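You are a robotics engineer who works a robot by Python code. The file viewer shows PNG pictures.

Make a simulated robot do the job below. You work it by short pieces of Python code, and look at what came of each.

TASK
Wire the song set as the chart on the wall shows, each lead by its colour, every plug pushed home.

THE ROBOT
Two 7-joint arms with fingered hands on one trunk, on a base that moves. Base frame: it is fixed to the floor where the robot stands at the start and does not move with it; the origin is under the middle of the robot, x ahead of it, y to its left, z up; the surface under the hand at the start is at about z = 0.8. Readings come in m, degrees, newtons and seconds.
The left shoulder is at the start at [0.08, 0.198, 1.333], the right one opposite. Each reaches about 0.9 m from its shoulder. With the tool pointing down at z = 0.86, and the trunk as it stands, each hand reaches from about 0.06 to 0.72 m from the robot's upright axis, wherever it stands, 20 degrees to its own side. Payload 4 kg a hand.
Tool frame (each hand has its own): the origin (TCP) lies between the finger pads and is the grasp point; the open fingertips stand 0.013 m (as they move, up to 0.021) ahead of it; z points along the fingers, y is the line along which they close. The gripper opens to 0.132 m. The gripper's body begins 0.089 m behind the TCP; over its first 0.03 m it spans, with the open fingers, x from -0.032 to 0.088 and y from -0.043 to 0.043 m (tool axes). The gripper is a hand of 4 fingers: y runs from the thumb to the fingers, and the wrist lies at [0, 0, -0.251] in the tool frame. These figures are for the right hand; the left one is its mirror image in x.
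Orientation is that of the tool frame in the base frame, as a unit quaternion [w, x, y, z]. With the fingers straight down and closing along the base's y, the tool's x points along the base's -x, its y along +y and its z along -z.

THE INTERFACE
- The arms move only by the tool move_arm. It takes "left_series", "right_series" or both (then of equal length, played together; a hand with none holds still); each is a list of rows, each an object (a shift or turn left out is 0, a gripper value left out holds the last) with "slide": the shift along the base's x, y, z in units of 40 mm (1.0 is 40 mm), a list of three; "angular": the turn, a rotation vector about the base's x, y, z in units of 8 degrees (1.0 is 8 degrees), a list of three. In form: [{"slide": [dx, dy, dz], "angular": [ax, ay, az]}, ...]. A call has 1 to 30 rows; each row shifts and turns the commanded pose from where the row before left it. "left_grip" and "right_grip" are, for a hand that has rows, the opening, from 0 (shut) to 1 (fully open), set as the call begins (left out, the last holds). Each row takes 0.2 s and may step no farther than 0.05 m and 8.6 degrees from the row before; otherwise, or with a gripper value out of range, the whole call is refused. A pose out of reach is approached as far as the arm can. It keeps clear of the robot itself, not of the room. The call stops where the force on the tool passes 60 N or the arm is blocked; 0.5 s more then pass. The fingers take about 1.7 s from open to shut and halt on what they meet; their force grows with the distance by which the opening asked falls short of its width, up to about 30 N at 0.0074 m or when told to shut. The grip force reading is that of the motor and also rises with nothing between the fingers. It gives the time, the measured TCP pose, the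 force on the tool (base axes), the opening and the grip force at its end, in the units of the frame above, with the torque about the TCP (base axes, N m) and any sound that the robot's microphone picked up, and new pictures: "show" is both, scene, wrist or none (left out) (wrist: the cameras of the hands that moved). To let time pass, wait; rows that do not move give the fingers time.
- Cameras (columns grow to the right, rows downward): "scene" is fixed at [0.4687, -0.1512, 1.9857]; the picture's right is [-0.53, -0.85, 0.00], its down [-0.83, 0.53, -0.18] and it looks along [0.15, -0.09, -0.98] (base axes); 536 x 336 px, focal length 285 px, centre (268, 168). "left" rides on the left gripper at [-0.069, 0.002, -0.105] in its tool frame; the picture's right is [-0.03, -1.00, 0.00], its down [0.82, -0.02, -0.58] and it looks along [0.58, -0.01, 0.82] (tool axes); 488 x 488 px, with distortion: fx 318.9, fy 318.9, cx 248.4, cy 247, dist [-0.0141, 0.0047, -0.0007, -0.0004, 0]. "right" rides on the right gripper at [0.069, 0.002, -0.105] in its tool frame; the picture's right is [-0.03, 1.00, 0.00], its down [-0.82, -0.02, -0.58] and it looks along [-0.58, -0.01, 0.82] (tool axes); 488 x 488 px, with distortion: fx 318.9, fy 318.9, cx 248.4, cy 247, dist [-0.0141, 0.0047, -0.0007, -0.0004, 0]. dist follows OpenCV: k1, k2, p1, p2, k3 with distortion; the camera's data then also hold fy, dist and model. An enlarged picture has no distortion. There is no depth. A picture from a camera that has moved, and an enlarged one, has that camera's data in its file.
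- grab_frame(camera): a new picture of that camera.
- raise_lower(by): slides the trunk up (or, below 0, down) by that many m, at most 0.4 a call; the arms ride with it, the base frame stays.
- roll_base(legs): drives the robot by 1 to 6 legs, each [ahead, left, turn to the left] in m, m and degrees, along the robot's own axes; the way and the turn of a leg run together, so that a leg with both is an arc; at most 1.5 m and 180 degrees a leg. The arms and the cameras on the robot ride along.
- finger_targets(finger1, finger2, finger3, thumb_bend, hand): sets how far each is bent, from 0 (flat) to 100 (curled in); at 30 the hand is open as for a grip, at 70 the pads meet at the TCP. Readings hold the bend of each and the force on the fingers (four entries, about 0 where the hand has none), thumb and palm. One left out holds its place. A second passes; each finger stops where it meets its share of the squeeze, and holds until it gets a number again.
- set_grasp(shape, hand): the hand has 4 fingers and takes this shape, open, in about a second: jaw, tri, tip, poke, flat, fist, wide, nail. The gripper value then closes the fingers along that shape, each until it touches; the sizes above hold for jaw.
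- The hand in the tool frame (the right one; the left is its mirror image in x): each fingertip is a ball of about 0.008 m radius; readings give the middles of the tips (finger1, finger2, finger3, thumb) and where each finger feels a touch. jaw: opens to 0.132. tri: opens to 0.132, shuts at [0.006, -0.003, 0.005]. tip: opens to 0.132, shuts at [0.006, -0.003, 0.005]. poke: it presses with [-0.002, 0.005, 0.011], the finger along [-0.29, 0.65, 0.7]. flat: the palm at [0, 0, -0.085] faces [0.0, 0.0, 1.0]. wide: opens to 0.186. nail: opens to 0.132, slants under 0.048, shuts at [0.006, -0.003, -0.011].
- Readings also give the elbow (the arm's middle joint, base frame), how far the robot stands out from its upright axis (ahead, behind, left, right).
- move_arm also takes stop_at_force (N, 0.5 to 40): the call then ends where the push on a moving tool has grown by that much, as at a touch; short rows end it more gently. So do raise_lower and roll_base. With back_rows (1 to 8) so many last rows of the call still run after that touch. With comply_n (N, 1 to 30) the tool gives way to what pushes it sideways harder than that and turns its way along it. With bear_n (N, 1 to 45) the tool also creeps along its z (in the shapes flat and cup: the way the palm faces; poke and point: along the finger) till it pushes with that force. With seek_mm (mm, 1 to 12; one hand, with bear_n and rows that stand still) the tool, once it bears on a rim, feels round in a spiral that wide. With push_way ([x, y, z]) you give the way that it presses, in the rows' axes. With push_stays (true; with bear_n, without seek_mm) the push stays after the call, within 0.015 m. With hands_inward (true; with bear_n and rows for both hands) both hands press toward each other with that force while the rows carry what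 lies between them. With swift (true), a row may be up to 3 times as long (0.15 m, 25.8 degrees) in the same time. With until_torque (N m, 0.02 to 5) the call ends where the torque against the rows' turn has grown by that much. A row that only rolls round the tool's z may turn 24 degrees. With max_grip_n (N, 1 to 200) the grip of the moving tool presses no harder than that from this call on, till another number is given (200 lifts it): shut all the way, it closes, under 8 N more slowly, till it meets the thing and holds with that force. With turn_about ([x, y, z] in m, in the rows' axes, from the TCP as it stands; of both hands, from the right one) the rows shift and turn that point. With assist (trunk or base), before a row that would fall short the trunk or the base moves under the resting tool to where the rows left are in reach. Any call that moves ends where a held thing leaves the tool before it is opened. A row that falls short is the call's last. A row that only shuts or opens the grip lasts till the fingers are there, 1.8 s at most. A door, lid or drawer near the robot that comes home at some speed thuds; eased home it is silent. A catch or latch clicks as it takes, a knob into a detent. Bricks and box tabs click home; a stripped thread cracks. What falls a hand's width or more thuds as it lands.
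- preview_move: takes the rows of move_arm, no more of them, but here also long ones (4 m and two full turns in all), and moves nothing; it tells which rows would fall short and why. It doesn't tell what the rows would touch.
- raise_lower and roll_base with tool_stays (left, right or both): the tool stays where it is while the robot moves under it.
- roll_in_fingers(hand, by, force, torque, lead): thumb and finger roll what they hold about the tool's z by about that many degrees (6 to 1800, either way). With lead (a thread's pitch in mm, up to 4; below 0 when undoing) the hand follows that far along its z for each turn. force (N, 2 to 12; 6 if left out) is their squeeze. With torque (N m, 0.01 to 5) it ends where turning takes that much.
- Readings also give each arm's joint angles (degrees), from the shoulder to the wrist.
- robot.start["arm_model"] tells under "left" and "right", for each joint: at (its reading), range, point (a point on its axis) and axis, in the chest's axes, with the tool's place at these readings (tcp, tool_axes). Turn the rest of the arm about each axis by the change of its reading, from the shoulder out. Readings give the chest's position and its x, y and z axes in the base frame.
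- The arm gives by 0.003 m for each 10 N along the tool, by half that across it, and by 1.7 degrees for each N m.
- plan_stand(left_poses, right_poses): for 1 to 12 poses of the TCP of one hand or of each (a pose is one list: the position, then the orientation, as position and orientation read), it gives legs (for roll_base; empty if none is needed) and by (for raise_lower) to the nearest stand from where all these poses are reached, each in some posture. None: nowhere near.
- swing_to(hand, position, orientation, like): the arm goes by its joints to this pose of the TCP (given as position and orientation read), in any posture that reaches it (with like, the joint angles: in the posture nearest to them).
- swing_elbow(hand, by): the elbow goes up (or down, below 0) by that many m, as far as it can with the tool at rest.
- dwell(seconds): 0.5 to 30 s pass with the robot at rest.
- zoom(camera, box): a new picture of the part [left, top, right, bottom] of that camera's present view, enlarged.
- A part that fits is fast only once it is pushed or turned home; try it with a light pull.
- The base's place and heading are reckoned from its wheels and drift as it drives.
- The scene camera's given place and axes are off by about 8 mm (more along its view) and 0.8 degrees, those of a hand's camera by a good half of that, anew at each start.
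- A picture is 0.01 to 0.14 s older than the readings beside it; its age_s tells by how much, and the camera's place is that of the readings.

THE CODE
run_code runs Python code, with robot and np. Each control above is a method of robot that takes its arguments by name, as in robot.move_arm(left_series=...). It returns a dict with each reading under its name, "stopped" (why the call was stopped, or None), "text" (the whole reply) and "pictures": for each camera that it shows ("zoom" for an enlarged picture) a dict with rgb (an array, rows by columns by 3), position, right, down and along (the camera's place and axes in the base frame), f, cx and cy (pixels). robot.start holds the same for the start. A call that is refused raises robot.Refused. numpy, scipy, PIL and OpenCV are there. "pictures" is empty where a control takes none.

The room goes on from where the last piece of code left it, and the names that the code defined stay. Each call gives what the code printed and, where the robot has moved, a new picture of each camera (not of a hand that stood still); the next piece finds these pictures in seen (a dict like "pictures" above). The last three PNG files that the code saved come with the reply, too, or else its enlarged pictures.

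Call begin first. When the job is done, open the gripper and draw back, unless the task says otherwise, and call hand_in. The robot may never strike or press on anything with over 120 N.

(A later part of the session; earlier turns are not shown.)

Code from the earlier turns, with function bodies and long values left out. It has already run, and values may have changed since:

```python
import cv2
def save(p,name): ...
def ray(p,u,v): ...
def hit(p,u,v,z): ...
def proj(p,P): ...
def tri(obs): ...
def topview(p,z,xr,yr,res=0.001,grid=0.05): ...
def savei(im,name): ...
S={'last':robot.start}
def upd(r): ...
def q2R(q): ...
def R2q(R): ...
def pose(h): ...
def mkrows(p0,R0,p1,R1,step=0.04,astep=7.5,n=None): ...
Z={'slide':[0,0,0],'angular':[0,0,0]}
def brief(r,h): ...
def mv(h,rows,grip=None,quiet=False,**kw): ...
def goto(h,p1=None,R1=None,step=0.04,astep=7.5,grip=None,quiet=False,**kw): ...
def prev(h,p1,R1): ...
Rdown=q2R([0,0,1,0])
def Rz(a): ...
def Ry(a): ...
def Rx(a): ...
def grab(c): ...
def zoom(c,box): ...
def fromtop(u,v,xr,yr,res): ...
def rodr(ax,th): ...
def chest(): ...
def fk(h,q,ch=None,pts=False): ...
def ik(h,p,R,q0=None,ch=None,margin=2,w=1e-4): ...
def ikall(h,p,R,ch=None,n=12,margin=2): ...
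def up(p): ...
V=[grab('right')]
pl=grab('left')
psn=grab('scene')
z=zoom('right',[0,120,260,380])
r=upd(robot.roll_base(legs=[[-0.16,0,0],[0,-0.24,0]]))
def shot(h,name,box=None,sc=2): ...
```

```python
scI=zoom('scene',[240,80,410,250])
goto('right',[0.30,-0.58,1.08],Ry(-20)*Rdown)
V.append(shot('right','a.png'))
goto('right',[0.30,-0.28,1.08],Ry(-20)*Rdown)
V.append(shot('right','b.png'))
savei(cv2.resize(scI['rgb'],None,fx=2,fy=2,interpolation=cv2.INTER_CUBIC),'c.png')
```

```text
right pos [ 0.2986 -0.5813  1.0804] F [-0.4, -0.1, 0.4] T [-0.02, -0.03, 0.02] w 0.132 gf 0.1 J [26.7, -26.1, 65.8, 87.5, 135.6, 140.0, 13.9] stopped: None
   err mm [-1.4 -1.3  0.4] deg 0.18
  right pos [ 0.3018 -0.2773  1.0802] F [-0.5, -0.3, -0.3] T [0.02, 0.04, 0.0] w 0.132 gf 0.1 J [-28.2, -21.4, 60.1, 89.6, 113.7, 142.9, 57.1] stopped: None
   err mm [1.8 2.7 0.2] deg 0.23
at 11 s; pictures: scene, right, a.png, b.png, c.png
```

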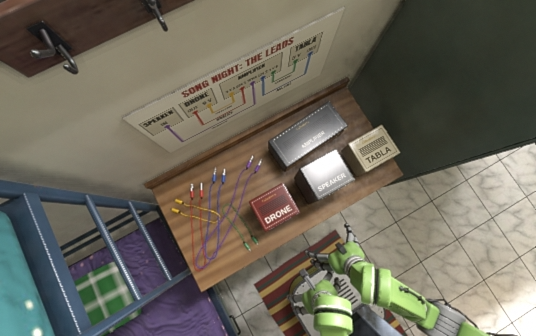

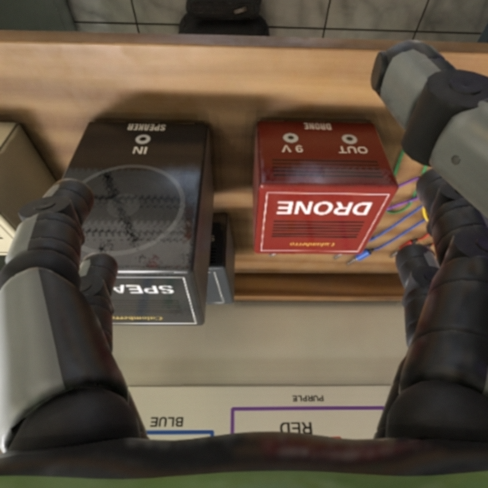

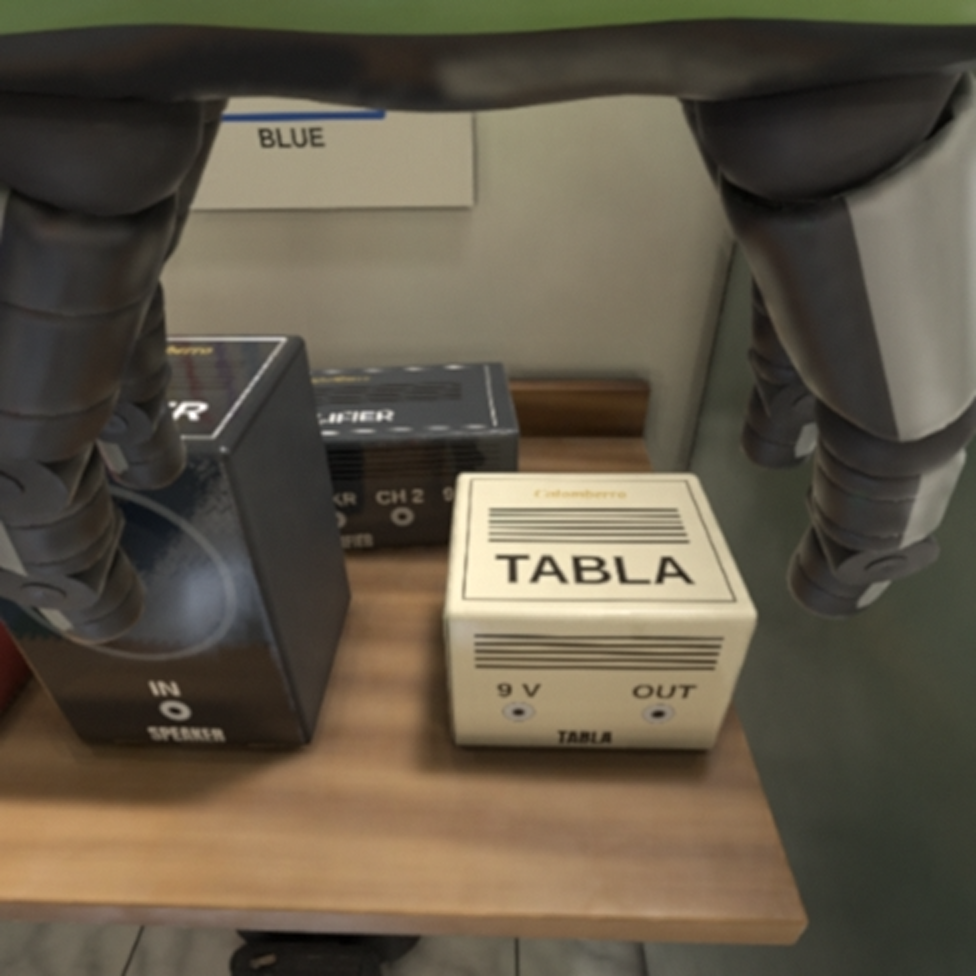

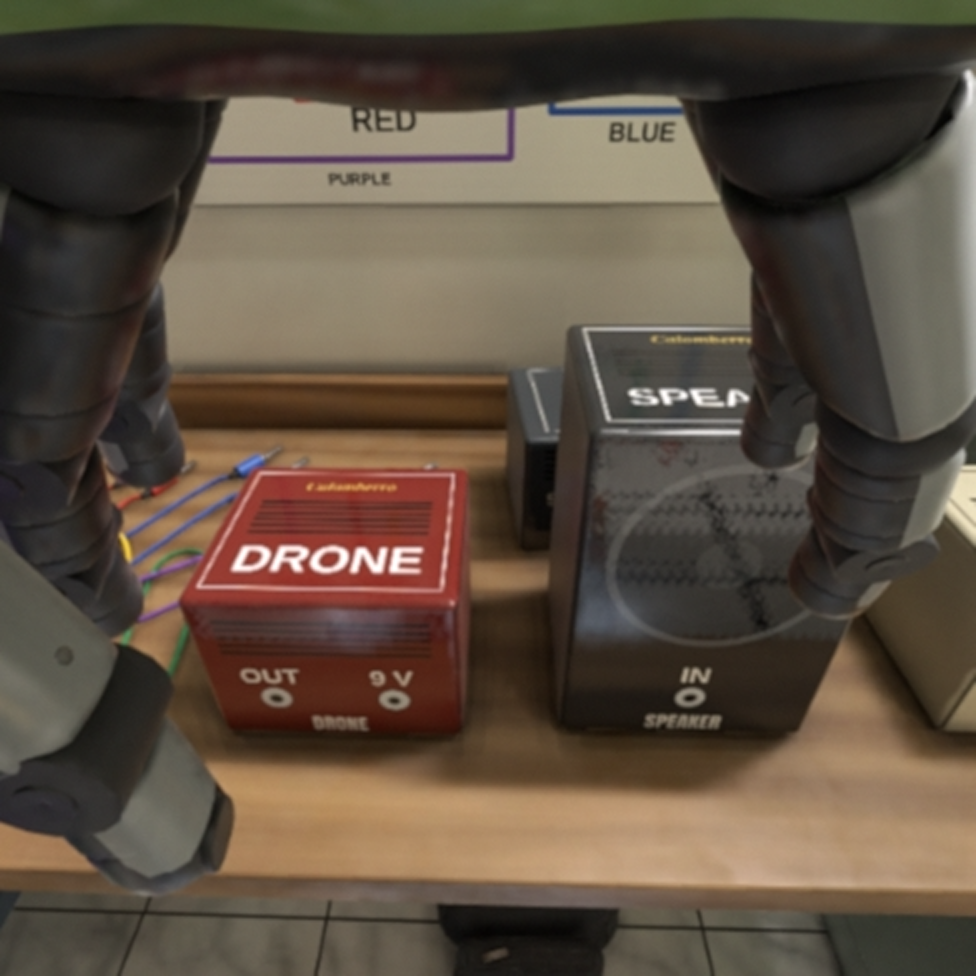

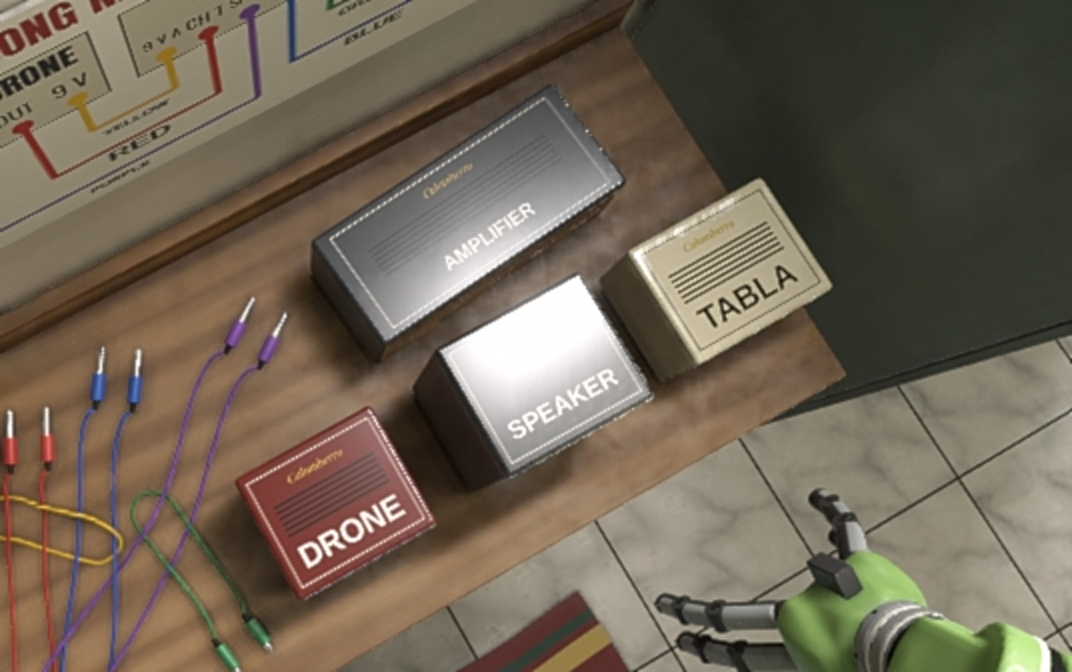

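```python
goto('right',[0.28,-0.42,1.10],Ry(-20)*Rdown)
def uf(U,Vv,sc=2,n=488): return (n-1-((U+.5)/sc-.5), n-1-((Vv+.5)/sc-.5))
obs={
'spkIN':{1:(423,684),2:(175,710),3:(690,697)},
'dOUT':{1:(49,684),3:(276,697)},
'd9V':{1:(154,686),3:(394,700)},
't9V':{1:(737,684),2:(519,711)},
'tOUT':{1:(864,686),2:(658,713)},
'aCH2':{1:(569,510),2:(402,516)},
'spk_FRtop':{1:(549,447),2:(224,451)},
'spk_FLtop':{1:(254,443),3:(592,430)},
'spk_BRtop':{1:(540,344),2:(301,336)},
'spk_BLtop':{1:(311,344),3:(569,326)},
'spk_FRbot':{1:(535,714),2:(308,742),3:(797,730)},
'spk_FLbot':{1:(324,712),2:(83,742),3:(565,730)},
'tab_FLtop':{1:(697,593),2:(445,612)},
'tab_FRtop':{1:(972,595),2:(755,613)},
'tab_BLtop':{1:(656,469),2:(457,473)},
'tab_FLbot':{1:(670,717),2:(456,745)},
'tab_FRbot':{1:(902,719),2:(712,749)},
'dr_FRtop':{1:(180,597),3:(455,603)},
'dr_BRtop':{1:(252,476),3:(466,471)},
'dr_FRbot':{1:(222,714),3:(461,734)},
'amp_FRtop':{1:(687,435),2:(518,432)},
'amp_BRtop':{1:(645,367),2:(503,364)},
}
PT={}
for k,o in obs.items():
    X,e=tri([(V[i],*uf(*uv)) for i,uv in o.items()]); PT[k]=X; print(k,np.round(X,4),[list(a) for a in e])
print(S['last']['left_position'],S['last']['left_joint angles'])
```

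```text
right pos [ 0.279  -0.4201  1.1011] F [0.2, -0.3, 0.4] T [-0.04, 0.03, -0.01] w 0.132 gf 0.0 J [-3.0, -36.3, 67.8, 99.7, 121.4, 144.6, 35.0] stopped: None
   err mm [-1.  -0.1  1.1] deg 0.14
spkIN [ 0.4321 -0.4038  0.8344] [[np.float64(-0.1), np.float64(0.1)], [np.float64(-0.2), np.float64(1.2)], [np.float64(-0.1), np.float64(-1.3)]]
dOUT [ 0.4394 -0.1596  0.8353] [[np.float64(-0.2), np.float64(0.7)], [np.float64(0.1), np.float64(-0.8)]]
d9V [ 0.4356 -0.2296  0.8354] [[np.float64(-0.1), np.float64(0.5)], [np.float64(0.1), np.float64(-0.6)]]
t9V [ 0.4242 -0.6051  0.8352] [[np.float64(-0.1), np.float64(-0.2)], [np.float64(0.0), np.float64(0.3)]]
tOUT [ 0.4193 -0.6845  0.8365] [[np.float64(-0.0), np.float64(0.0)], [np.float64(0.0), np.float64(-0.0)]]
aCH2 [ 0.6102 -0.5236  0.8359] [[np.float64(-0.1), np.float64(-0.4)], [np.float64(0.0), np.float64(0.4)]]
spk_FRtop [ 0.4288 -0.4754  1.0129] [[np.float64(-0.0), np.float64(-0.7)], [np.float64(0.0), np.float64(0.8)]]
spk_FLtop [ 0.4409 -0.3299  1.013 ] [[np.float64(0.0), np.float64(0.6)], [np.float64(-0.0), np.float64(-0.7)]]
spk_BRtop [ 0.5494 -0.4836  1.0157] [[np.float64(-0.0), np.float64(-0.6)], [np.float64(0.0), np.float64(0.7)]]
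spk_BLtop [ 0.5576 -0.3364  1.0161] [[np.float64(-0.0), np.float64(-0.1)], [np.float64(0.0), np.float64(0.1)]]
spk_FRbot [ 0.4308 -0.477   0.801 ] [[np.float64(0.4), np.float64(-0.1)], [np.float64(-0.3), np.float64(0.9)], [np.float64(-0.4), np.float64(-0.8)]]
spk_FLbot [ 0.4381 -0.3335  0.7971] [[np.float64(-0.1), np.float64(-1.0)], [np.float64(-0.2), np.float64(1.9)], [np.float64(-0.0), np.float64(-0.8)]]
tab_FLtop [ 0.4271 -0.5654  0.9145] [[np.float64(-0.0), np.float64(-0.1)], [np.float64(0.0), np.float64(0.1)]]
tab_FRtop [ 0.4229 -0.7237  0.9123] [[np.float64(0.1), np.float64(0.4)], [np.float64(-0.1), np.float64(-0.4)]]
tab_BLtop [ 0.5454 -0.5711  0.9207] [[np.float64(-0.0), np.float64(-0.4)], [np.float64(0.0), np.float64(0.4)]]
tab_FLbot [ 0.4253 -0.5678  0.8012] [[np.float64(-0.1), np.float64(-0.1)], [np.float64(0.0), np.float64(0.1)]]
tab_FRbot [ 0.4194 -0.7232  0.7995] [[np.float64(-0.1), np.float64(-0.2)], [np.float64(0.1), np.float64(0.3)]]
dr_FRtop [ 0.4366 -0.2674  0.9132] [[np.float64(-0.1), np.float64(0.6)], [np.float64(0.0), np.float64(-0.7)]]
dr_BRtop [ 0.5642 -0.2745  0.9106] [[np.float64(-0.0), np.float64(0.0)], [np.float64(0.0), np.float64(-0.0)]]
dr_FRbot [ 0.431  -0.2684  0.809 ] [[np.float64(0.1), np.float64(-0.3)], [np.float64(-0.0), np.float64(0.4)]]
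amp_FRtop [ 0.6162 -0.6168  0.9079] [[np.float64(-0.0), np.float64(0.5)], [np.float64(0.0), np.float64(-0.5)]]
amp_BRtop [ 0.7423 -0.6123  0.9092] [[np.float64(0.0), np.float64(-0.7)], [np.float64(0.0), np.float64(0.7)]]
[0.2204, -0.1605, 1.0767] [-21.9, -43.9, 93.9, 66.9, 109.7, 159.7, -138.4]
at 13 s; pictures: scene, right
```

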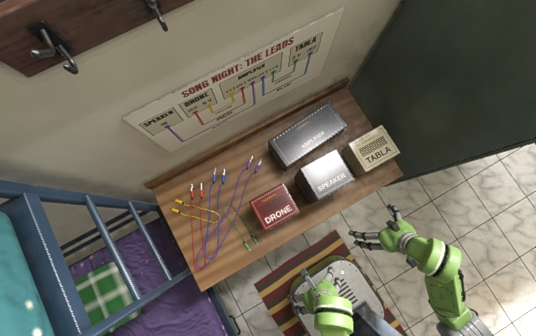

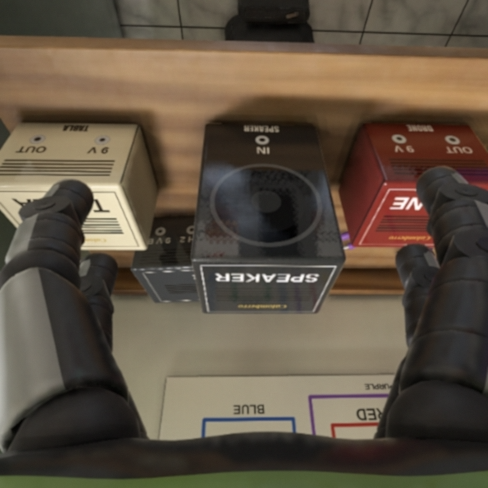

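```python
ims=[]
for sh in ['tri','tip','nail']:
    r=upd(robot.set_grasp(shape=sh,hand='right')); print(sh,'open',r['right_fingertips'],r['right_bend'])
    for g in (0.25,0.11):
        r=mv('right',[Z]*3,grip=g,quiet=True); print(sh,g,r['right_width'],r['right_fingertips'],r['right_bend'])
    ims.append(up(grab('right')))
    r=mv('right',[Z]*3,grip=0,quiet=True); print(sh,0,r['right_width'],r['right_fingertips'],r['right_bend'],r['right_finger forces'])
savei(np.hstack(ims),'a.png')
r=mv('right',[Z]*3,grip=0.25,quiet=True)
print(r['text'])
```

```text
tri open [[0.0179, 0.0737, 0.005], [-0.0182, 0.0741, 0.0052], [-0.0178, -0.0741, 0.0052], [0.0181, -0.0735, 0.0057]] [30.0, 30.0, 30.0, 30.0]
tri 0.25 0.0325 [[0.0179, 0.0245, 0.0056], [-0.0187, 0.0244, 0.0045], [-0.0183, -0.0245, 0.0051], [0.0173, -0.025, 0.0049]] [60.0, 60.0, 60.0, 60.0]
tri 0.11 0.0142 [[0.018, 0.0151, 0.0042], [-0.0171, 0.0151, 0.0048], [-0.0186, -0.0157, 0.0044], [0.0176, -0.015, 0.0051]] [66.0, 66.0, 66.0, 66.0]
tri 0 0.0 [[0.0182, 0.0049, 0.0041], [-0.0179, 0.0047, 0.0036], [-0.0183, -0.0051, 0.004], [0.018, -0.0036, 0.0032]] [71.0, 72.0, 72.0, 71.0] [0.0, 0.0, 0.0, 0.1, 0.0, 0.0]
tip open [[0.0182, 0.0681, 0.0081], [-0.0182, 0.0661, 0.0076], [-0.0185, -0.066, 0.0078], [0.018, -0.0674, 0.0081]] [33.0, 35.0, 35.0, 33.0]
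tip 0.25 0.0328 [[0.0184, 0.0245, 0.0047], [-0.0178, 0.0245, 0.0047], [-0.0173, -0.0239, 0.0051], [0.0181, -0.0241, 0.0042]] [60.0, 60.0, 60.0, 60.0]
tip 0.11 0.0147 [[0.0183, 0.0149, 0.0046], [-0.0179, 0.0155, 0.0045], [-0.0176, -0.0155, 0.0044], [0.0182, -0.0156, 0.005]] [66.0, 66.0, 66.0, 65.0]
tip 0 0.0001 [[0.0179, 0.0048, 0.004], [-0.0187, 0.0059, 0.0045], [-0.0177, -0.0049, 0.0043], [0.0177, -0.0042, 0.0038]] [72.0, 72.0, 72.0, 72.0] [0.1, 0.0, 0.0, 0.1, 0.1, 0.0]
nail open [[0.0184, 0.0641, 0.008], [-0.0173, 0.0715, 0.0066], [-0.0179, -0.0709, 0.0073], [0.0179, -0.0686, 0.0079]] [35.0, 32.0, 32.0, 33.0]
nail 0.25 0.031 [[0.0179, 0.0253, -0.0112], [-0.0178, 0.024, -0.0114], [-0.0185, -0.0251, -0.0112], [0.0184, -0.0247, -0.0113]] [65.0, 65.0, 65.0, 48.0]
nail 0.11 0.0137 [[0.0182, 0.0152, -0.01], [-0.0182, 0.0152, -0.0111], [-0.0191, -0.0151, -0.011], [0.0182, -0.0155, -0.011]] [71.0, 71.0, 71.0, 56.0]
nail 0 0.0001 [[0.018, 0.0042, -0.012], [-0.0177, 0.0043, -0.0111], [-0.0181, -0.0054, -0.0128], [0.0184, -0.0035, -0.0118]] [76.0, 76.0, 76.0, 86.0] [0.0, 0.0, 0.1, 0.0, 0.0, 0.1]
time: 34.5
left_position: [0.2206, -0.1603, 1.0767]
left_orientation: [-0.001, -0.001, 1.0, 0.0]
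left_ft_force: [-0.3, -0.1, -0.5]
left_mean force: [-0.03, -0.06, -0.03]
left_ft_torque: [0.03, -0.02, 0.0]
left_width: 0.1318
left_grasp_force: 0.0
left_shape: jaw
left_bend: [30.0, 30.0, 30.0, 30.0]
left_finger forces: [0.0, 0.0, 0.0, 0.1, 0.0, 0.0]
left_fingertips: [[-0.0183, 0.0745, 0.0053], [0.0177, 0.073, 0.0049], [0.0185, -0.0748, 0.0058], [-0.0183, -0.0738, 0.0052]]
left_joint angles: [-21.9, -43.9, 93.9, 66.9, 109.7, 159.7, -138.4]
left_elbow: [-0.0468, -0.0521, 1.2233]
right_position: [0.2799, -0.4199, 1.1013]
right_orientation: [0.172, 0.001, 0.985, -0.002]
right_ft_force: [0.2, -0.2, 0.2]
right_mean force: [-0.05, 0.1, -0.25]
right_ft_torque: [-0.01, -0.05, 0.03]
right_width: 0.0325
right_grasp_force: 0.1
right_shape: nail
right_bend: [65.0, 65.0, 65.0, 49.0]
right_finger forces: [0.0, 0.0, 0.1, 0.0, 0.0, 0.0]
right_fingertips: [[0.0182, 0.0246, -0.0116], [-0.0174, 0.0243, -0.0118], [-0.0182, -0.0243, -0.0113], [0.0174, -0.0249, -0.0108]]
right_joint angles: [-3.3, -36.3, 67.9, 99.6, 121.0, 144.7, 35.2]
right_elbow: [-0.0618, -0.4354, 1.1633]
right joints allow a turn about the tool's z of: [150.0, -220.0]
trunk travel left (down, up): [-0.833, 0.007]
robot x, y, heading: [-0.1599, -0.2352, 0.2]
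stands out: [0.476, 0.275, 0.314, 0.275]
chest position: [-0.1587, -0.2379, 1.4235]
chest axes: [[1.0, 0.0015, -0.0011], [-0.0015, 1.0, 0.0002], [0.0011, -0.0002, 1.0]]
at 35 s; pictures: scene, right, a.png
```

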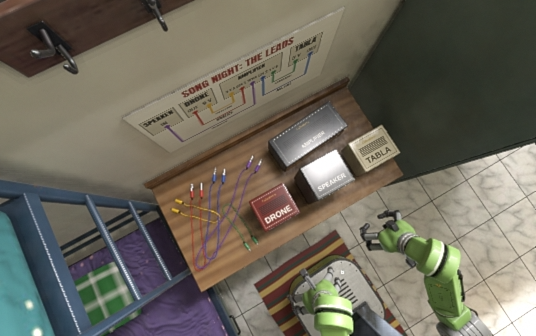

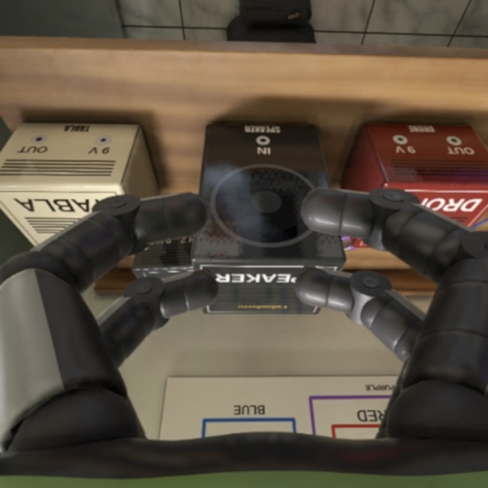

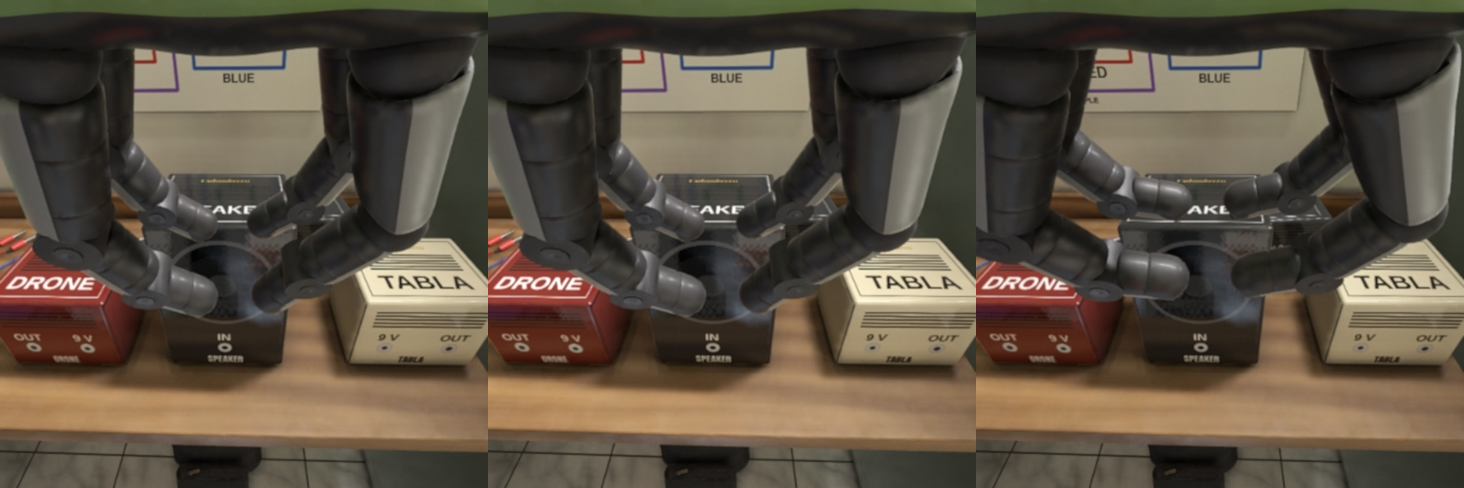

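```python
r=upd(robot.set_grasp(shape='jaw',hand='right'))
for n,uv in dict(FR=(803,922),BR=(648,437),railL=(515,437),frontL=(0,902),cupwall1=(690,465),cupwall2=(735,240)).items():
    print(n,np.round(hit(V[2],*uf(*uv),0.8),3))
print('cupboard floor',np.round(hit(V[2],*uf(645,945),0.0),3),np.round(hit(V[1],*uf(718,885),0.0),3),np.round(hit(V[1],*uf(725,975),0.0),3))
z=zoom('scene',[320,60,470,210]); savei(cv2.resize(z['rgb'],None,fx=2,fy=2,interpolation=cv2.INTER_CUBIC),'b.png')
goto('right',[0.36,-0.62,1.12],Rz(-10)*Ry(-20)*Rdown)
V.append(shot('right','a.png'))
```

```text
FR [ 0.326 -0.738  0.8  ]
BR [ 0.786 -0.773  0.8  ]
railL [ 0.791 -0.629  0.8  ]
frontL [ 0.344 -0.338  0.8  ]
cupwall1 [ 0.73  -0.802  0.8  ]
cupwall2 [ 1.594 -1.157  0.8  ]
cupboard floor [ 0.591 -0.837  0.   ] [ 0.654 -0.842  0.   ] [ 0.528 -0.811  0.   ]
  right pos [ 0.3598 -0.62    1.1175] F [0.5, -0.4, 0.5] T [-0.02, 0.01, 0.03] w 0.1313 gf 0.0 J [26.1, -8.7, 63.1, 74.9, 131.4, 141.3, 22.0] stopped: None
   err mm [-0.2  0.  -2.5] deg 0.66
at 38 s; pictures: scene, right, b.png, a.png
```

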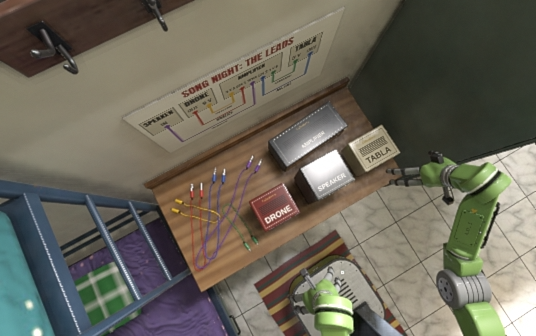

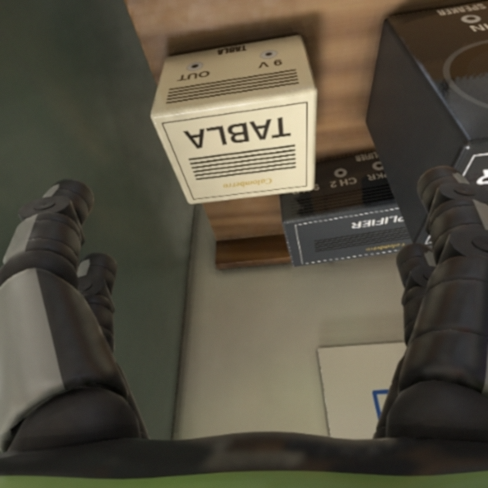

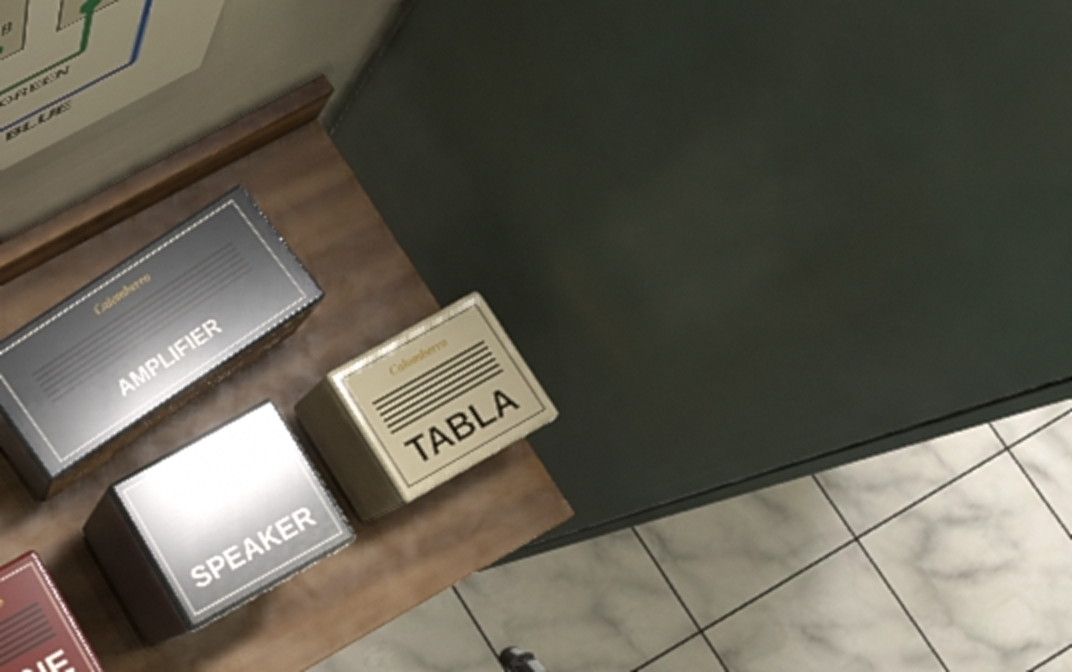

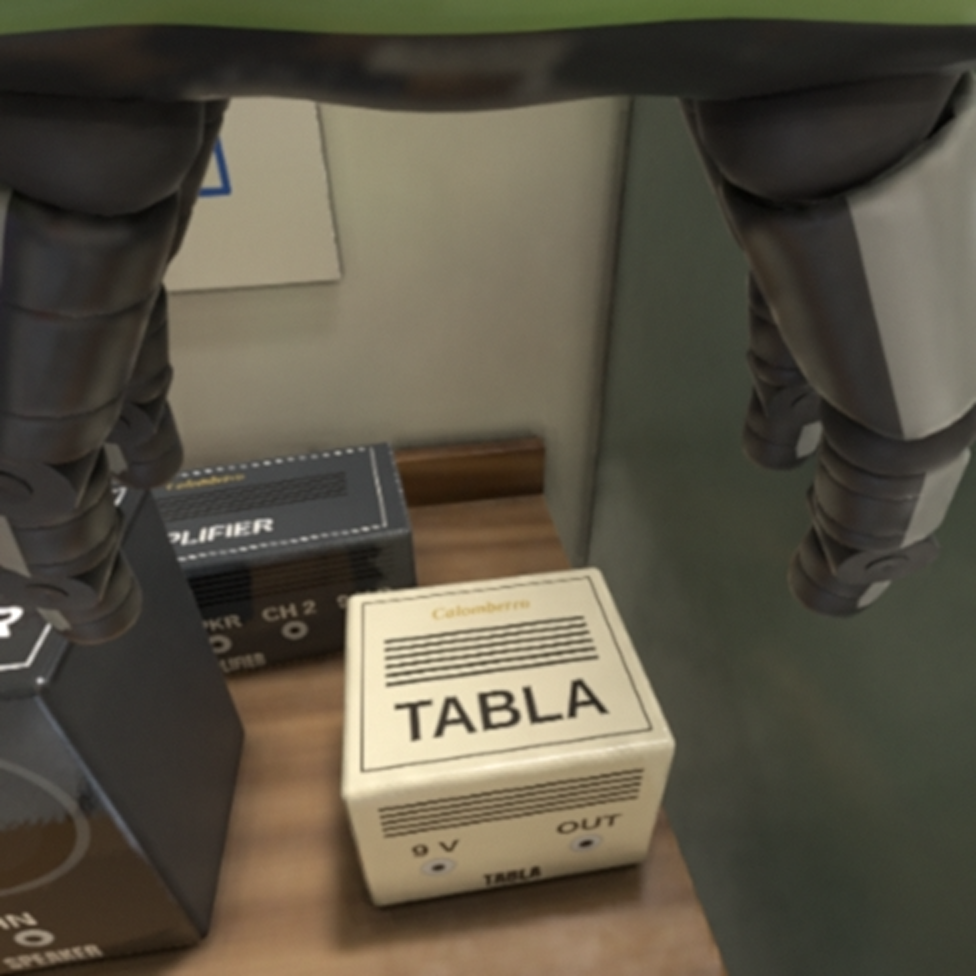

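```python
ch0=(np.array([0,0,1.425]),np.eye(3))
for z in (0.985,1.115):
  for d in (0.3,0.35,0.4,0.45,0.5,0.55,0.6,0.65,0.7):
    q,e,a=ik('right',np.array([0.079+d,-0.198,z]),Rdown,q0=np.array([0,-20,70,60,110,150,20.]),ch=ch0,margin=1)
    print(z,d,np.round(q),round(e,4),round(a,1))
for z in (0.813,0.835):
  for d in (0.2,0.3,0.4,0.5,0.55,0.6):
    q,e,a=ik('right',np.array([0.079+d,-0.198,z]),Rdown,q0=np.array([0,-20,70,60,110,150,20.]),ch=ch0,margin=1)
    print(z,d,np.round(q),round(e,4),round(a,1))
ps=grab('scene')
z=zoom('scene',[320,60,470,210])
for uv in [(480,570),(1072,385),(330,135),(410,0)]:
    o,d=ray(z,uv[0]/2,uv[1]/2); print(uv,[np.round(o+d*(zz-o[2])/d[2],3) for zz in (0,0.8,1.2)])
```

```text
0.985 0.3 [  0. -36.  62.  87. 120. 147.  30.] 0.0 0.0
0.985 0.35 [  0. -26.  61.  76. 122. 145.  32.] 0.0 0.0
0.985 0.4 [  0. -10.  49.  73. 120. 148.  30.] 0.0 0.0
0.985 0.45 [  0.  -2.  52.  57. 128. 137.  38.] 0.0 0.0
0.985 0.5 [  0.  12.  44.  48. 132. 131.  42.] 0.0 0.0
0.985 0.55 [  0.  28.  32.  39. 138. 123.  48.] 0.0 0.0
0.985 0.6 [  0.  50.  12.  27. 145. 109.  55.] 0.0 0.0
0.985 0.65 [  0.  73. -12.  19. 153.  90.  63.] 0.0126 4.2
0.985 0.7 [  0.  73. -12.  19. 156.  82.  66.] 0.0338 10.9
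1.115 0.3 [  0. -53.  94.  81. 107. 163.  16.] 0.011 4.7
1.115 0.35 [  0. -37.  94.  64. 107. 163.  17.] 0.0095 3.4
1.115 0.4 [  0. -20.  94.  44. 107. 163.  17.] 0.0001 0.0
1.115 0.45 [  0.  -3.  81.  40. 108. 162.  18.] 0.0 0.0
1.115 0.5 [  0.  14.  64.  39. 111. 159.  21.] 0.0 0.0
1.115 0.55 [  0.  31.  45.  39. 117. 152.  26.] 0.0 0.0
1.115 0.6 [  0.  49.  27.  31. 128. 137.  38.] 0.0 0.0
1.115 0.65 [  0.  85. -12.  19. 144. 110.  54.] 0.0023 0.8
1.115 0.7 [  0.  85. -12.  19. 149. 101.  59.] 0.0221 7.8
0.813 0.2 [  0. -44.  38.  90. 149. 101.  59.] 0.0 0.0
0.813 0.3 [  0. -26.  38.  75. 147. 105.  57.] 0.0 0.0
0.813 0.4 [  0.  -6.  37.  52. 149. 101.  59.] 0.0 0.0
0.813 0.5 [  0.  26.  17.  32. 153.  90.  63.] 0.0 0.0
0.813 0.55 [  0.  56. -12.  19. 160.  72.  70.] 0.0053 1.6
0.813 0.6 [  0.  57. -12.  19. 162.  67.  72.] 0.0269 7.4
0.835 0.2 [  0. -46.  41.  93. 147. 105.  57.] 0.0 0.0
0.835 0.3 [  0. -28.  41.  77. 145. 110.  54.] 0.0 0.0
0.835 0.4 [  0.  -7.  38.  57. 146. 107.  56.] 0.0 0.0
0.835 0.5 [  0.  22.  22.  36. 151.  96.  61.] 0.0 0.0
0.835 0.55 [  0.  54.  -7.  20. 157.  80.  67.] 0.0 0.0
0.835 0.6 [  0.  59. -12.  19. 160.  71.  70.] 0.0205 5.9
(480, 570) [array([ 0.228, -0.946,  0.   ]), array([ 0.325, -0.626,  0.8  ]), array([ 0.374, -0.466,  1.2  ])]
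(1072, 385) [array([-0.038, -1.924,  0.   ]), array([ 0.166, -1.21 ,  0.8  ]), array([ 0.268, -0.853,  1.2  ])]
(330, 135) [array([ 0.947, -1.166,  0.   ]), array([ 0.754, -0.757,  0.8  ]), array([ 0.658, -0.553,  1.2  ])]
(410, 0) [array([ 1.075, -1.422,  0.   ]), array([ 0.831, -0.91 ,  0.8  ]), array([ 0.708, -0.654,  1.2  ])]
at 38 s; pictures: 057_zoom.png
```

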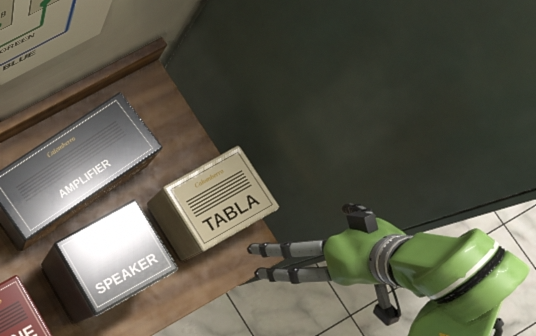

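```python
goto('right',[0.25,-0.52,1.08],Rdown)
goto('right',[0.24,-0.50,0.95],Rdown,grip=0.11)
prev('left',[0.24,-0.16,1.08],Rx(-20)*Rz(90)*Rdown)
goto('left',[0.24,-0.16,1.08],Rx(-20)*Rz(90)*Rdown)
pl=shot('left','a.png')
```

```text
right pos [ 0.248  -0.521   1.0831] F [-0.6, 0.6, 0.7] T [0.03, -0.01, 0.01] w 0.1313 gf 0.1 J [14.6, -38.5, 91.2, 64.1, 109.1, 160.1, 5.0] stopped: None
   err mm [-2.  -1.   3.1] deg 0.38
  right pos [ 0.2421 -0.5001  0.9479] F [1.3, -0.4, -0.4] T [-0.02, -0.02, 0.01] w 0.0744 gf 0.0 J [11.4, -29.6, 56.1, 79.8, 129.5, 135.2, 28.3] stopped: None
   err mm [ 2.1 -0.1 -2.1] deg 0.32
every row is in reach
left fingertips at the last pose, as now bent (base frame): [[0.166, -0.144, 1.069], [0.166, -0.178, 1.081], [0.314, -0.178, 1.081], [0.314, -0.144, 1.069]]
  left pos [ 0.2389 -0.1592  1.0799] F [0.6, -0.1, 1.6] T [0.01, 0.02, 0.03] w 0.1318 gf 0.0 J [-6.2, -36.8, 78.4, 78.4, 134.6, 156.5, -50.9] stopped: None
   err mm [-1.1  0.8 -0.1] deg 0.15
at 45 s; pictures: scene, right, left, a.png
```

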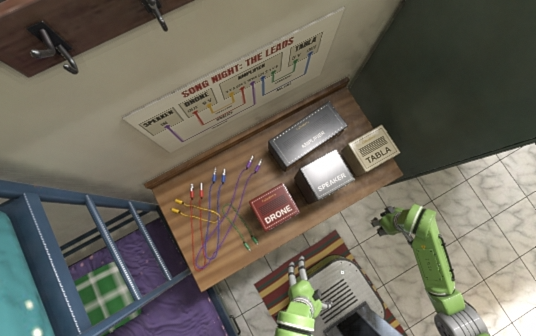

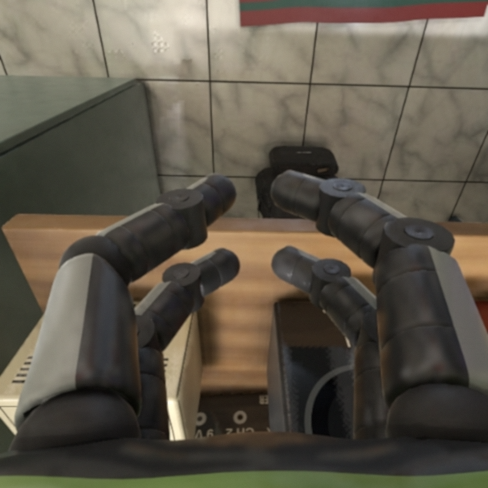

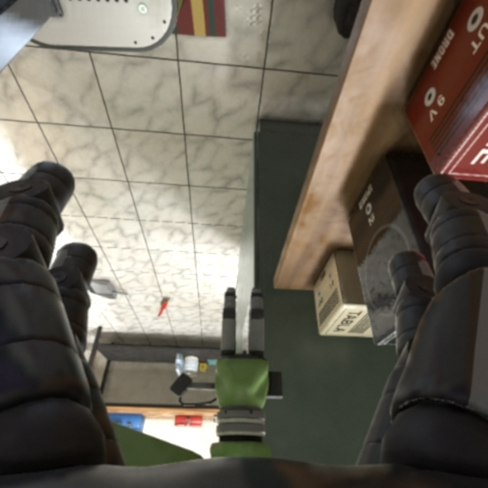

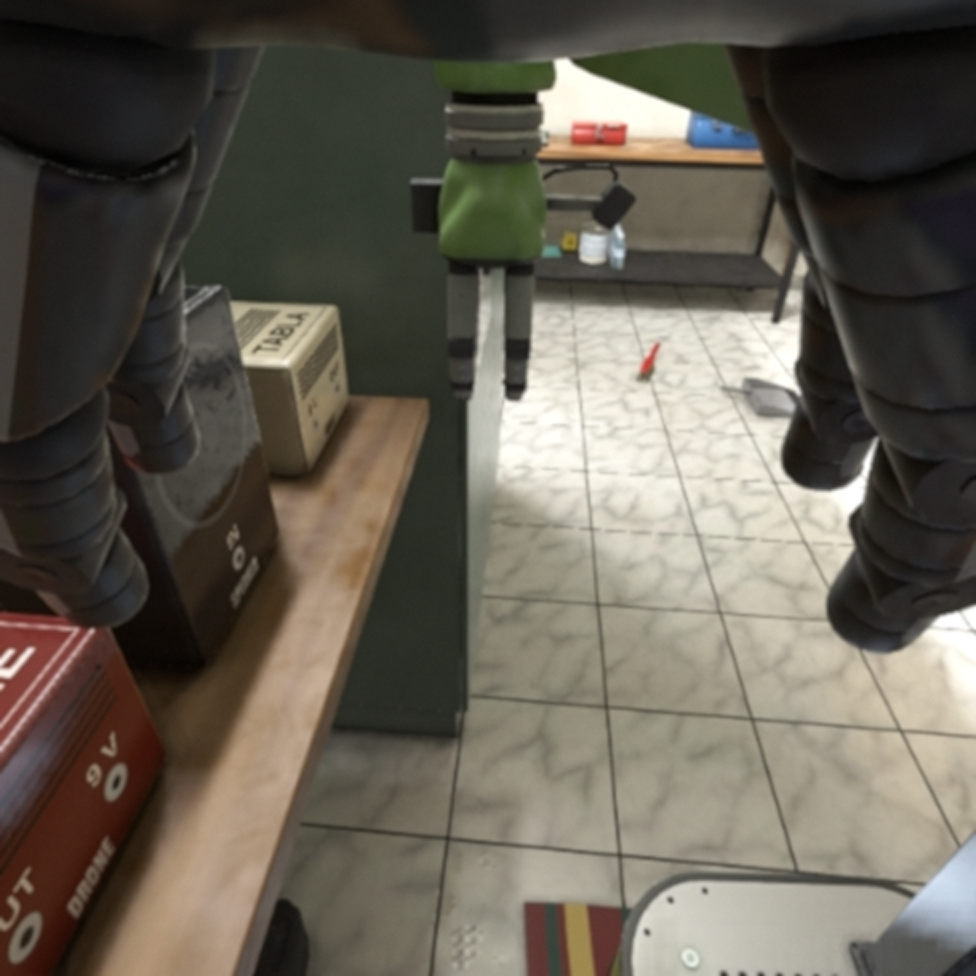

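```python
z=zoom('left',[160,270,330,440])
pR,RR=pose('right')
def planeview(p,O,ex,ey,xr,yr,res,grid=0.01,lab=2):
    # image right = ex, image up = ey
    xs=np.arange(xr[0],xr[1],res); ys=np.arange(yr[1],yr[0],-res)
    X,Y=np.meshgrid(xs,ys)
    P=np.array(O)+X.reshape(-1,1)*np.array(ex)+Y.reshape(-1,1)*np.array(ey)
    uv=proj(p,P).astype(np.float32)
    im=np.ascontiguousarray(cv2.remap(p['rgb'],uv[:,0].reshape(X.shape),uv[:,1].reshape(X.shape),cv2.INTER_CUBIC))
    if grid:
        ov=im.copy(); T=[]
        for k in range(int(np.ceil(xr[0]/grid)),int(np.floor(xr[1]/grid))+1):
            j=int(round((k*grid-xr[0])/res)); cv2.line(ov,(j,0),(j,im.shape[0]),(255,255,255),1)
            if k%lab==0: T.append(('%d'%round(k*grid*1000),(j+2,12)))
        for k in range(int(np.ceil(yr[0]/grid)),int(np.floor(yr[1]/grid))+1):
            i=int(round((yr[1]-k*grid)/res)); cv2.line(ov,(0,i),(im.shape[1],i),(255,255,255),1)
            if k%lab==0: T.append(('%d'%round(k*grid*1000),(2,i-2)))
        im=cv2.addWeighted(im,0.8,ov,0.2,0)
        for t,o in T: cv2.putText(im,t,o,0,0.4,(0,255,255),1)
    return im
savei(planeview(z,pR,[1,0,0],[0,0,1],(-0.11,0.11),(-0.03,0.2),0.0003),'a.png')
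print(hit(pl,*uf(458,737),0),hit(pl,*uf(340,728),0))
```

```text
[ 0.28575153 -0.81220829  0.        ] [ 0.52659445 -0.82518824  0.        ]
at 45 s; pictures: a.png
```

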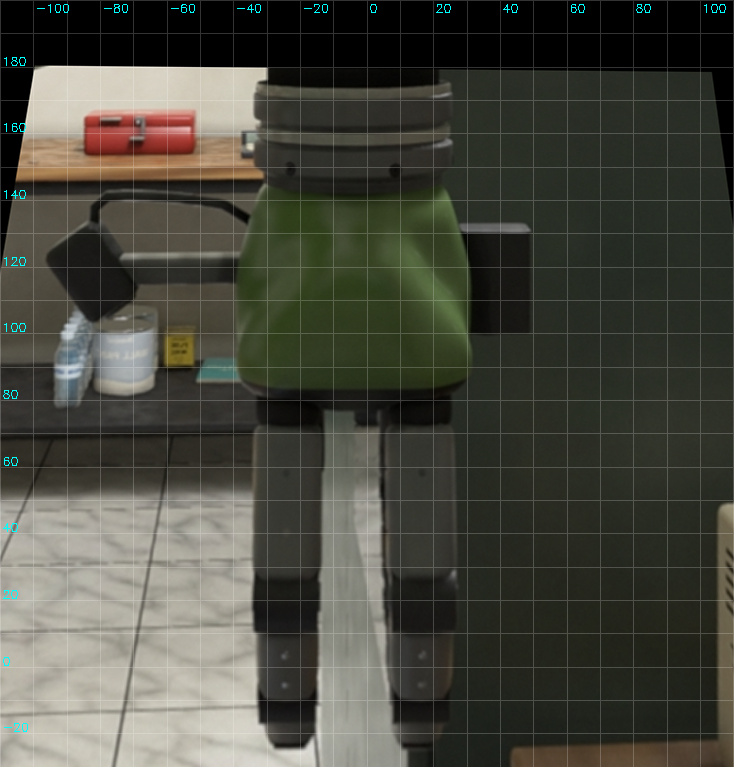

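```python
goto('left',[0.20,0.10,1.10],Rx(-20)*Rz(90)*Rdown)
goto('right',[0.26,-0.48,1.09],Rdown,grip=1)
goto('right',[0.27,-0.46,1.10],Rz(-93.6)*Rdown)
def base(): return np.array(S['last']['robot x, y, heading'])
def drive(x,y,th=0.0):
    b=base(); d=Rz(-b[2]).apply([x-b[0],y-b[1],0])
    r=upd(robot.roll_base(legs=[[float(d[0]),float(d[1]),float(th-b[2])]])); print('base',r['robot x, y, heading'],r['stopped'],r['stands out']); return r
drive(-0.16,-0.41)
print(pose('right')[0],pose('left')[0])
```

```text
left pos [ 0.2291 -0.0902  1.0866] F [0.0, -0.3, 0.2] T [0.04, 0.02, 0.0] w 0.1318 gf 0.0 J [6.6, -46.0, 89.5, 73.0, 132.0, 159.9, -67.0] stopped: None
   err mm [  29.1 -190.2  -13.4] deg 0.09
  right pos [ 0.2595 -0.4822  1.0896] F [-0.1, -0.4, 0.1] T [0.03, -0.02, 0.0] w 0.1238 gf 0.1 J [8.0, -38.0, 92.1, 63.8, 106.6, 163.0, 8.4] stopped: None
   err mm [-0.5 -2.2 -0.4] deg 0.34
  right pos [ 0.2706 -0.4597  1.1007] F [-0.3, 0.8, -1.5] T [-0.01, -0.05, 0.0] w 0.1317 gf 0.1 J [4.0, -36.1, 94.8, 59.5, 104.6, 164.9, 104.4] stopped: None
   err mm [0.6 0.3 0.7] deg 0.35
base [-0.1569, -0.411, -0.0] None [0.514, 0.275, 0.29, 0.275]
[ 0.2692 -0.6284  1.1019] [ 0.2287 -0.2598  1.0874]
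at 54 s; pictures: scene, right, left
```

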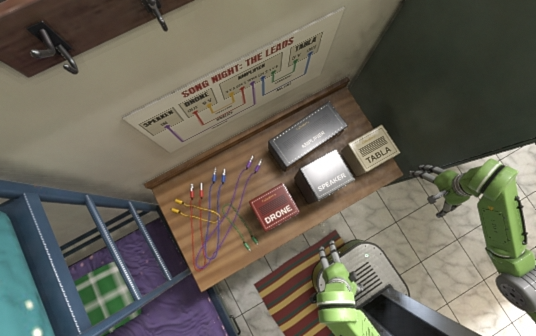

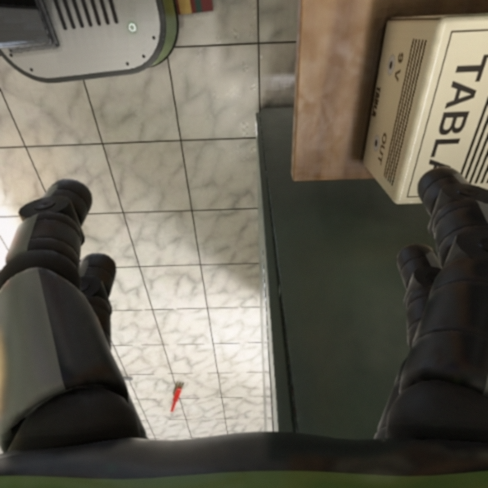

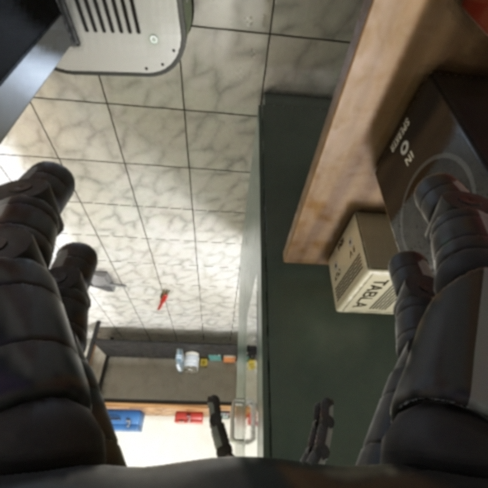

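```python
KNOWN=('time','left_','right_','trunk travel','robot x','stands out','chest','left joints allow','right joints allow')
def extra(r):
    for l in r['text'].split('\n'):
        if not l.startswith(KNOWN): print('   !!',l)
def mv(h,rows,grip=None,quiet=False,**kw):
    a={h+'_series':rows}
    if grip is not None: a[h+'_grip']=float(grip)
    r=upd(robot.move_arm(**a,**kw)); extra(r)
    if not quiet: brief(r,h)
    return r
for p in ([0.22,-0.05,1.06],[0.26,-0.05,1.06],[0.22,-0.05,1.02]):
  for R,n in ((Rx(-20)*Rz(90)*Rdown,'a'),(Rz(90)*Rdown,'b'),(Rz(135)*Rdown,'c'),(Rz(-45)*Ry(-15)*Rz(180)*Rdown,'d')):
    q,e,a=ik('left',np.array(p),R); print(p,n,np.round(q),round(e,4),round(a,1))
```

```text
[0.22, -0.05, 1.06] a [  39.  -29.   93.   43.  125.  162. -105.] 0.002 0.5
[0.22, -0.05, 1.06] b [ 28. -41.  93.  60. 121. 147. -87.] 0.0 0.0
[0.22, -0.05, 1.06] c [ 28. -36.  85.  67. 114. 155. -49.] 0.0 0.0
[0.22, -0.05, 1.06] d [ 39. -37.  78.  75. 133. 152. -50.] 0.0 0.0
[0.26, -0.05, 1.06] a [ 36. -19.  88.  36. 129. 158. -98.] 0.0 0.0
[0.26, -0.05, 1.06] b [ 25. -29.  88.  53. 121. 147. -84.] 0.0 0.0
[0.26, -0.05, 1.06] c [ 25. -26.  80.  61. 114. 155. -46.] 0.0 0.0
[0.26, -0.05, 1.06] d [ 35. -27.  74.  70. 134. 150. -45.] 0.0 0.0
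[0.22, -0.05, 1.02] a [ 39. -28.  85.  46. 132. 153. -98.] 0.0 0.0
[0.22, -0.05, 1.02] b [ 28. -38.  83.  64. 126. 140. -82.] 0.0 0.0
[0.22, -0.05, 1.02] c [ 28. -34.  75.  71. 121. 147. -42.] 0.0 0.0
[0.22, -0.05, 1.02] d [ 39. -36.  73.  75. 141. 140. -43.] 0.0 0.0
at 54 s; pictures: none, as the robot has not moved
```

```python
def Rh(h,yaw=0,tilt=0):
    # camera behind, looking along heading yaw; fingers leaning forward by tilt
    return Rz(yaw)*Ry(-tilt)*(Rdown if h=='right' else Rz(180)*Rdown)
goto('left',[0.25,-0.20,1.04],Rh('left',-75,10))
goto('left',[0.25,-0.05,1.05],Rh('left',-75,10))
goto('right',[0.29,-0.50,1.10],Rh('right',-93.6))
drive(0.03,-0.41)
print(pose('right')[0],pose('left')[0])
prev('right',[0.494,-0.406,1.08],Rh('right',-93.6))
```

```text
!! left hand out of reach, approached as far as the arm can: row 1 (row 1: the arm would meet the robot's body; short by 0.017 m and 4.0 degrees)
  left pos [ 0.23   -0.2592  1.0848] F [0.6, 0.7, 0.0] T [0.0, -0.01, -0.01] w 0.1318 gf 0.1 J [6.8, -45.5, 88.6, 73.7, 131.3, 159.3, -65.7] stopped: None
   err mm [-20.  -59.2  44.8] deg 16.23
   !! left hand out of reach, approached as far as the arm can: row 1 (row 1: the arm would meet the robot's body; short by 0.035 m and 3.0 degrees)
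  left pos [ 0.2299 -0.2568  1.0838] F [-0.6, 0.9, 0.9] T [0.01, 0.03, -0.03] w 0.1318 gf 0.0 J [7.1, -45.7, 88.7, 73.6, 131.3, 159.3, -66.0] stopped: None
   err mm [ -20.1 -206.8   33.8] deg 16.23
  right pos [ 0.2913 -0.4983  1.1027] F [-0.3, 0.3, -0.1] T [-0.01, -0.02, 0.0] w 0.1317 gf 0.1 J [-16.6, -23.7, 89.0, 52.9, 104.4, 165.1, 124.8] stopped: None
   err mm [1.3 1.7 2.7] deg 0.36
base [0.028, -0.4055, 0.5] None [0.538, 0.275, 0.288, 0.283]
[ 0.479  -0.4944  1.1001] [ 0.4179 -0.2512  1.0825]
every row is in reach
right fingertips at the last pose, as now bent (base frame): [[0.567, -0.394, 1.078], [0.565, -0.429, 1.078], [0.417, -0.42, 1.078], [0.42, -0.384, 1.078]]
at 59 s; pictures: scene, right, left
```

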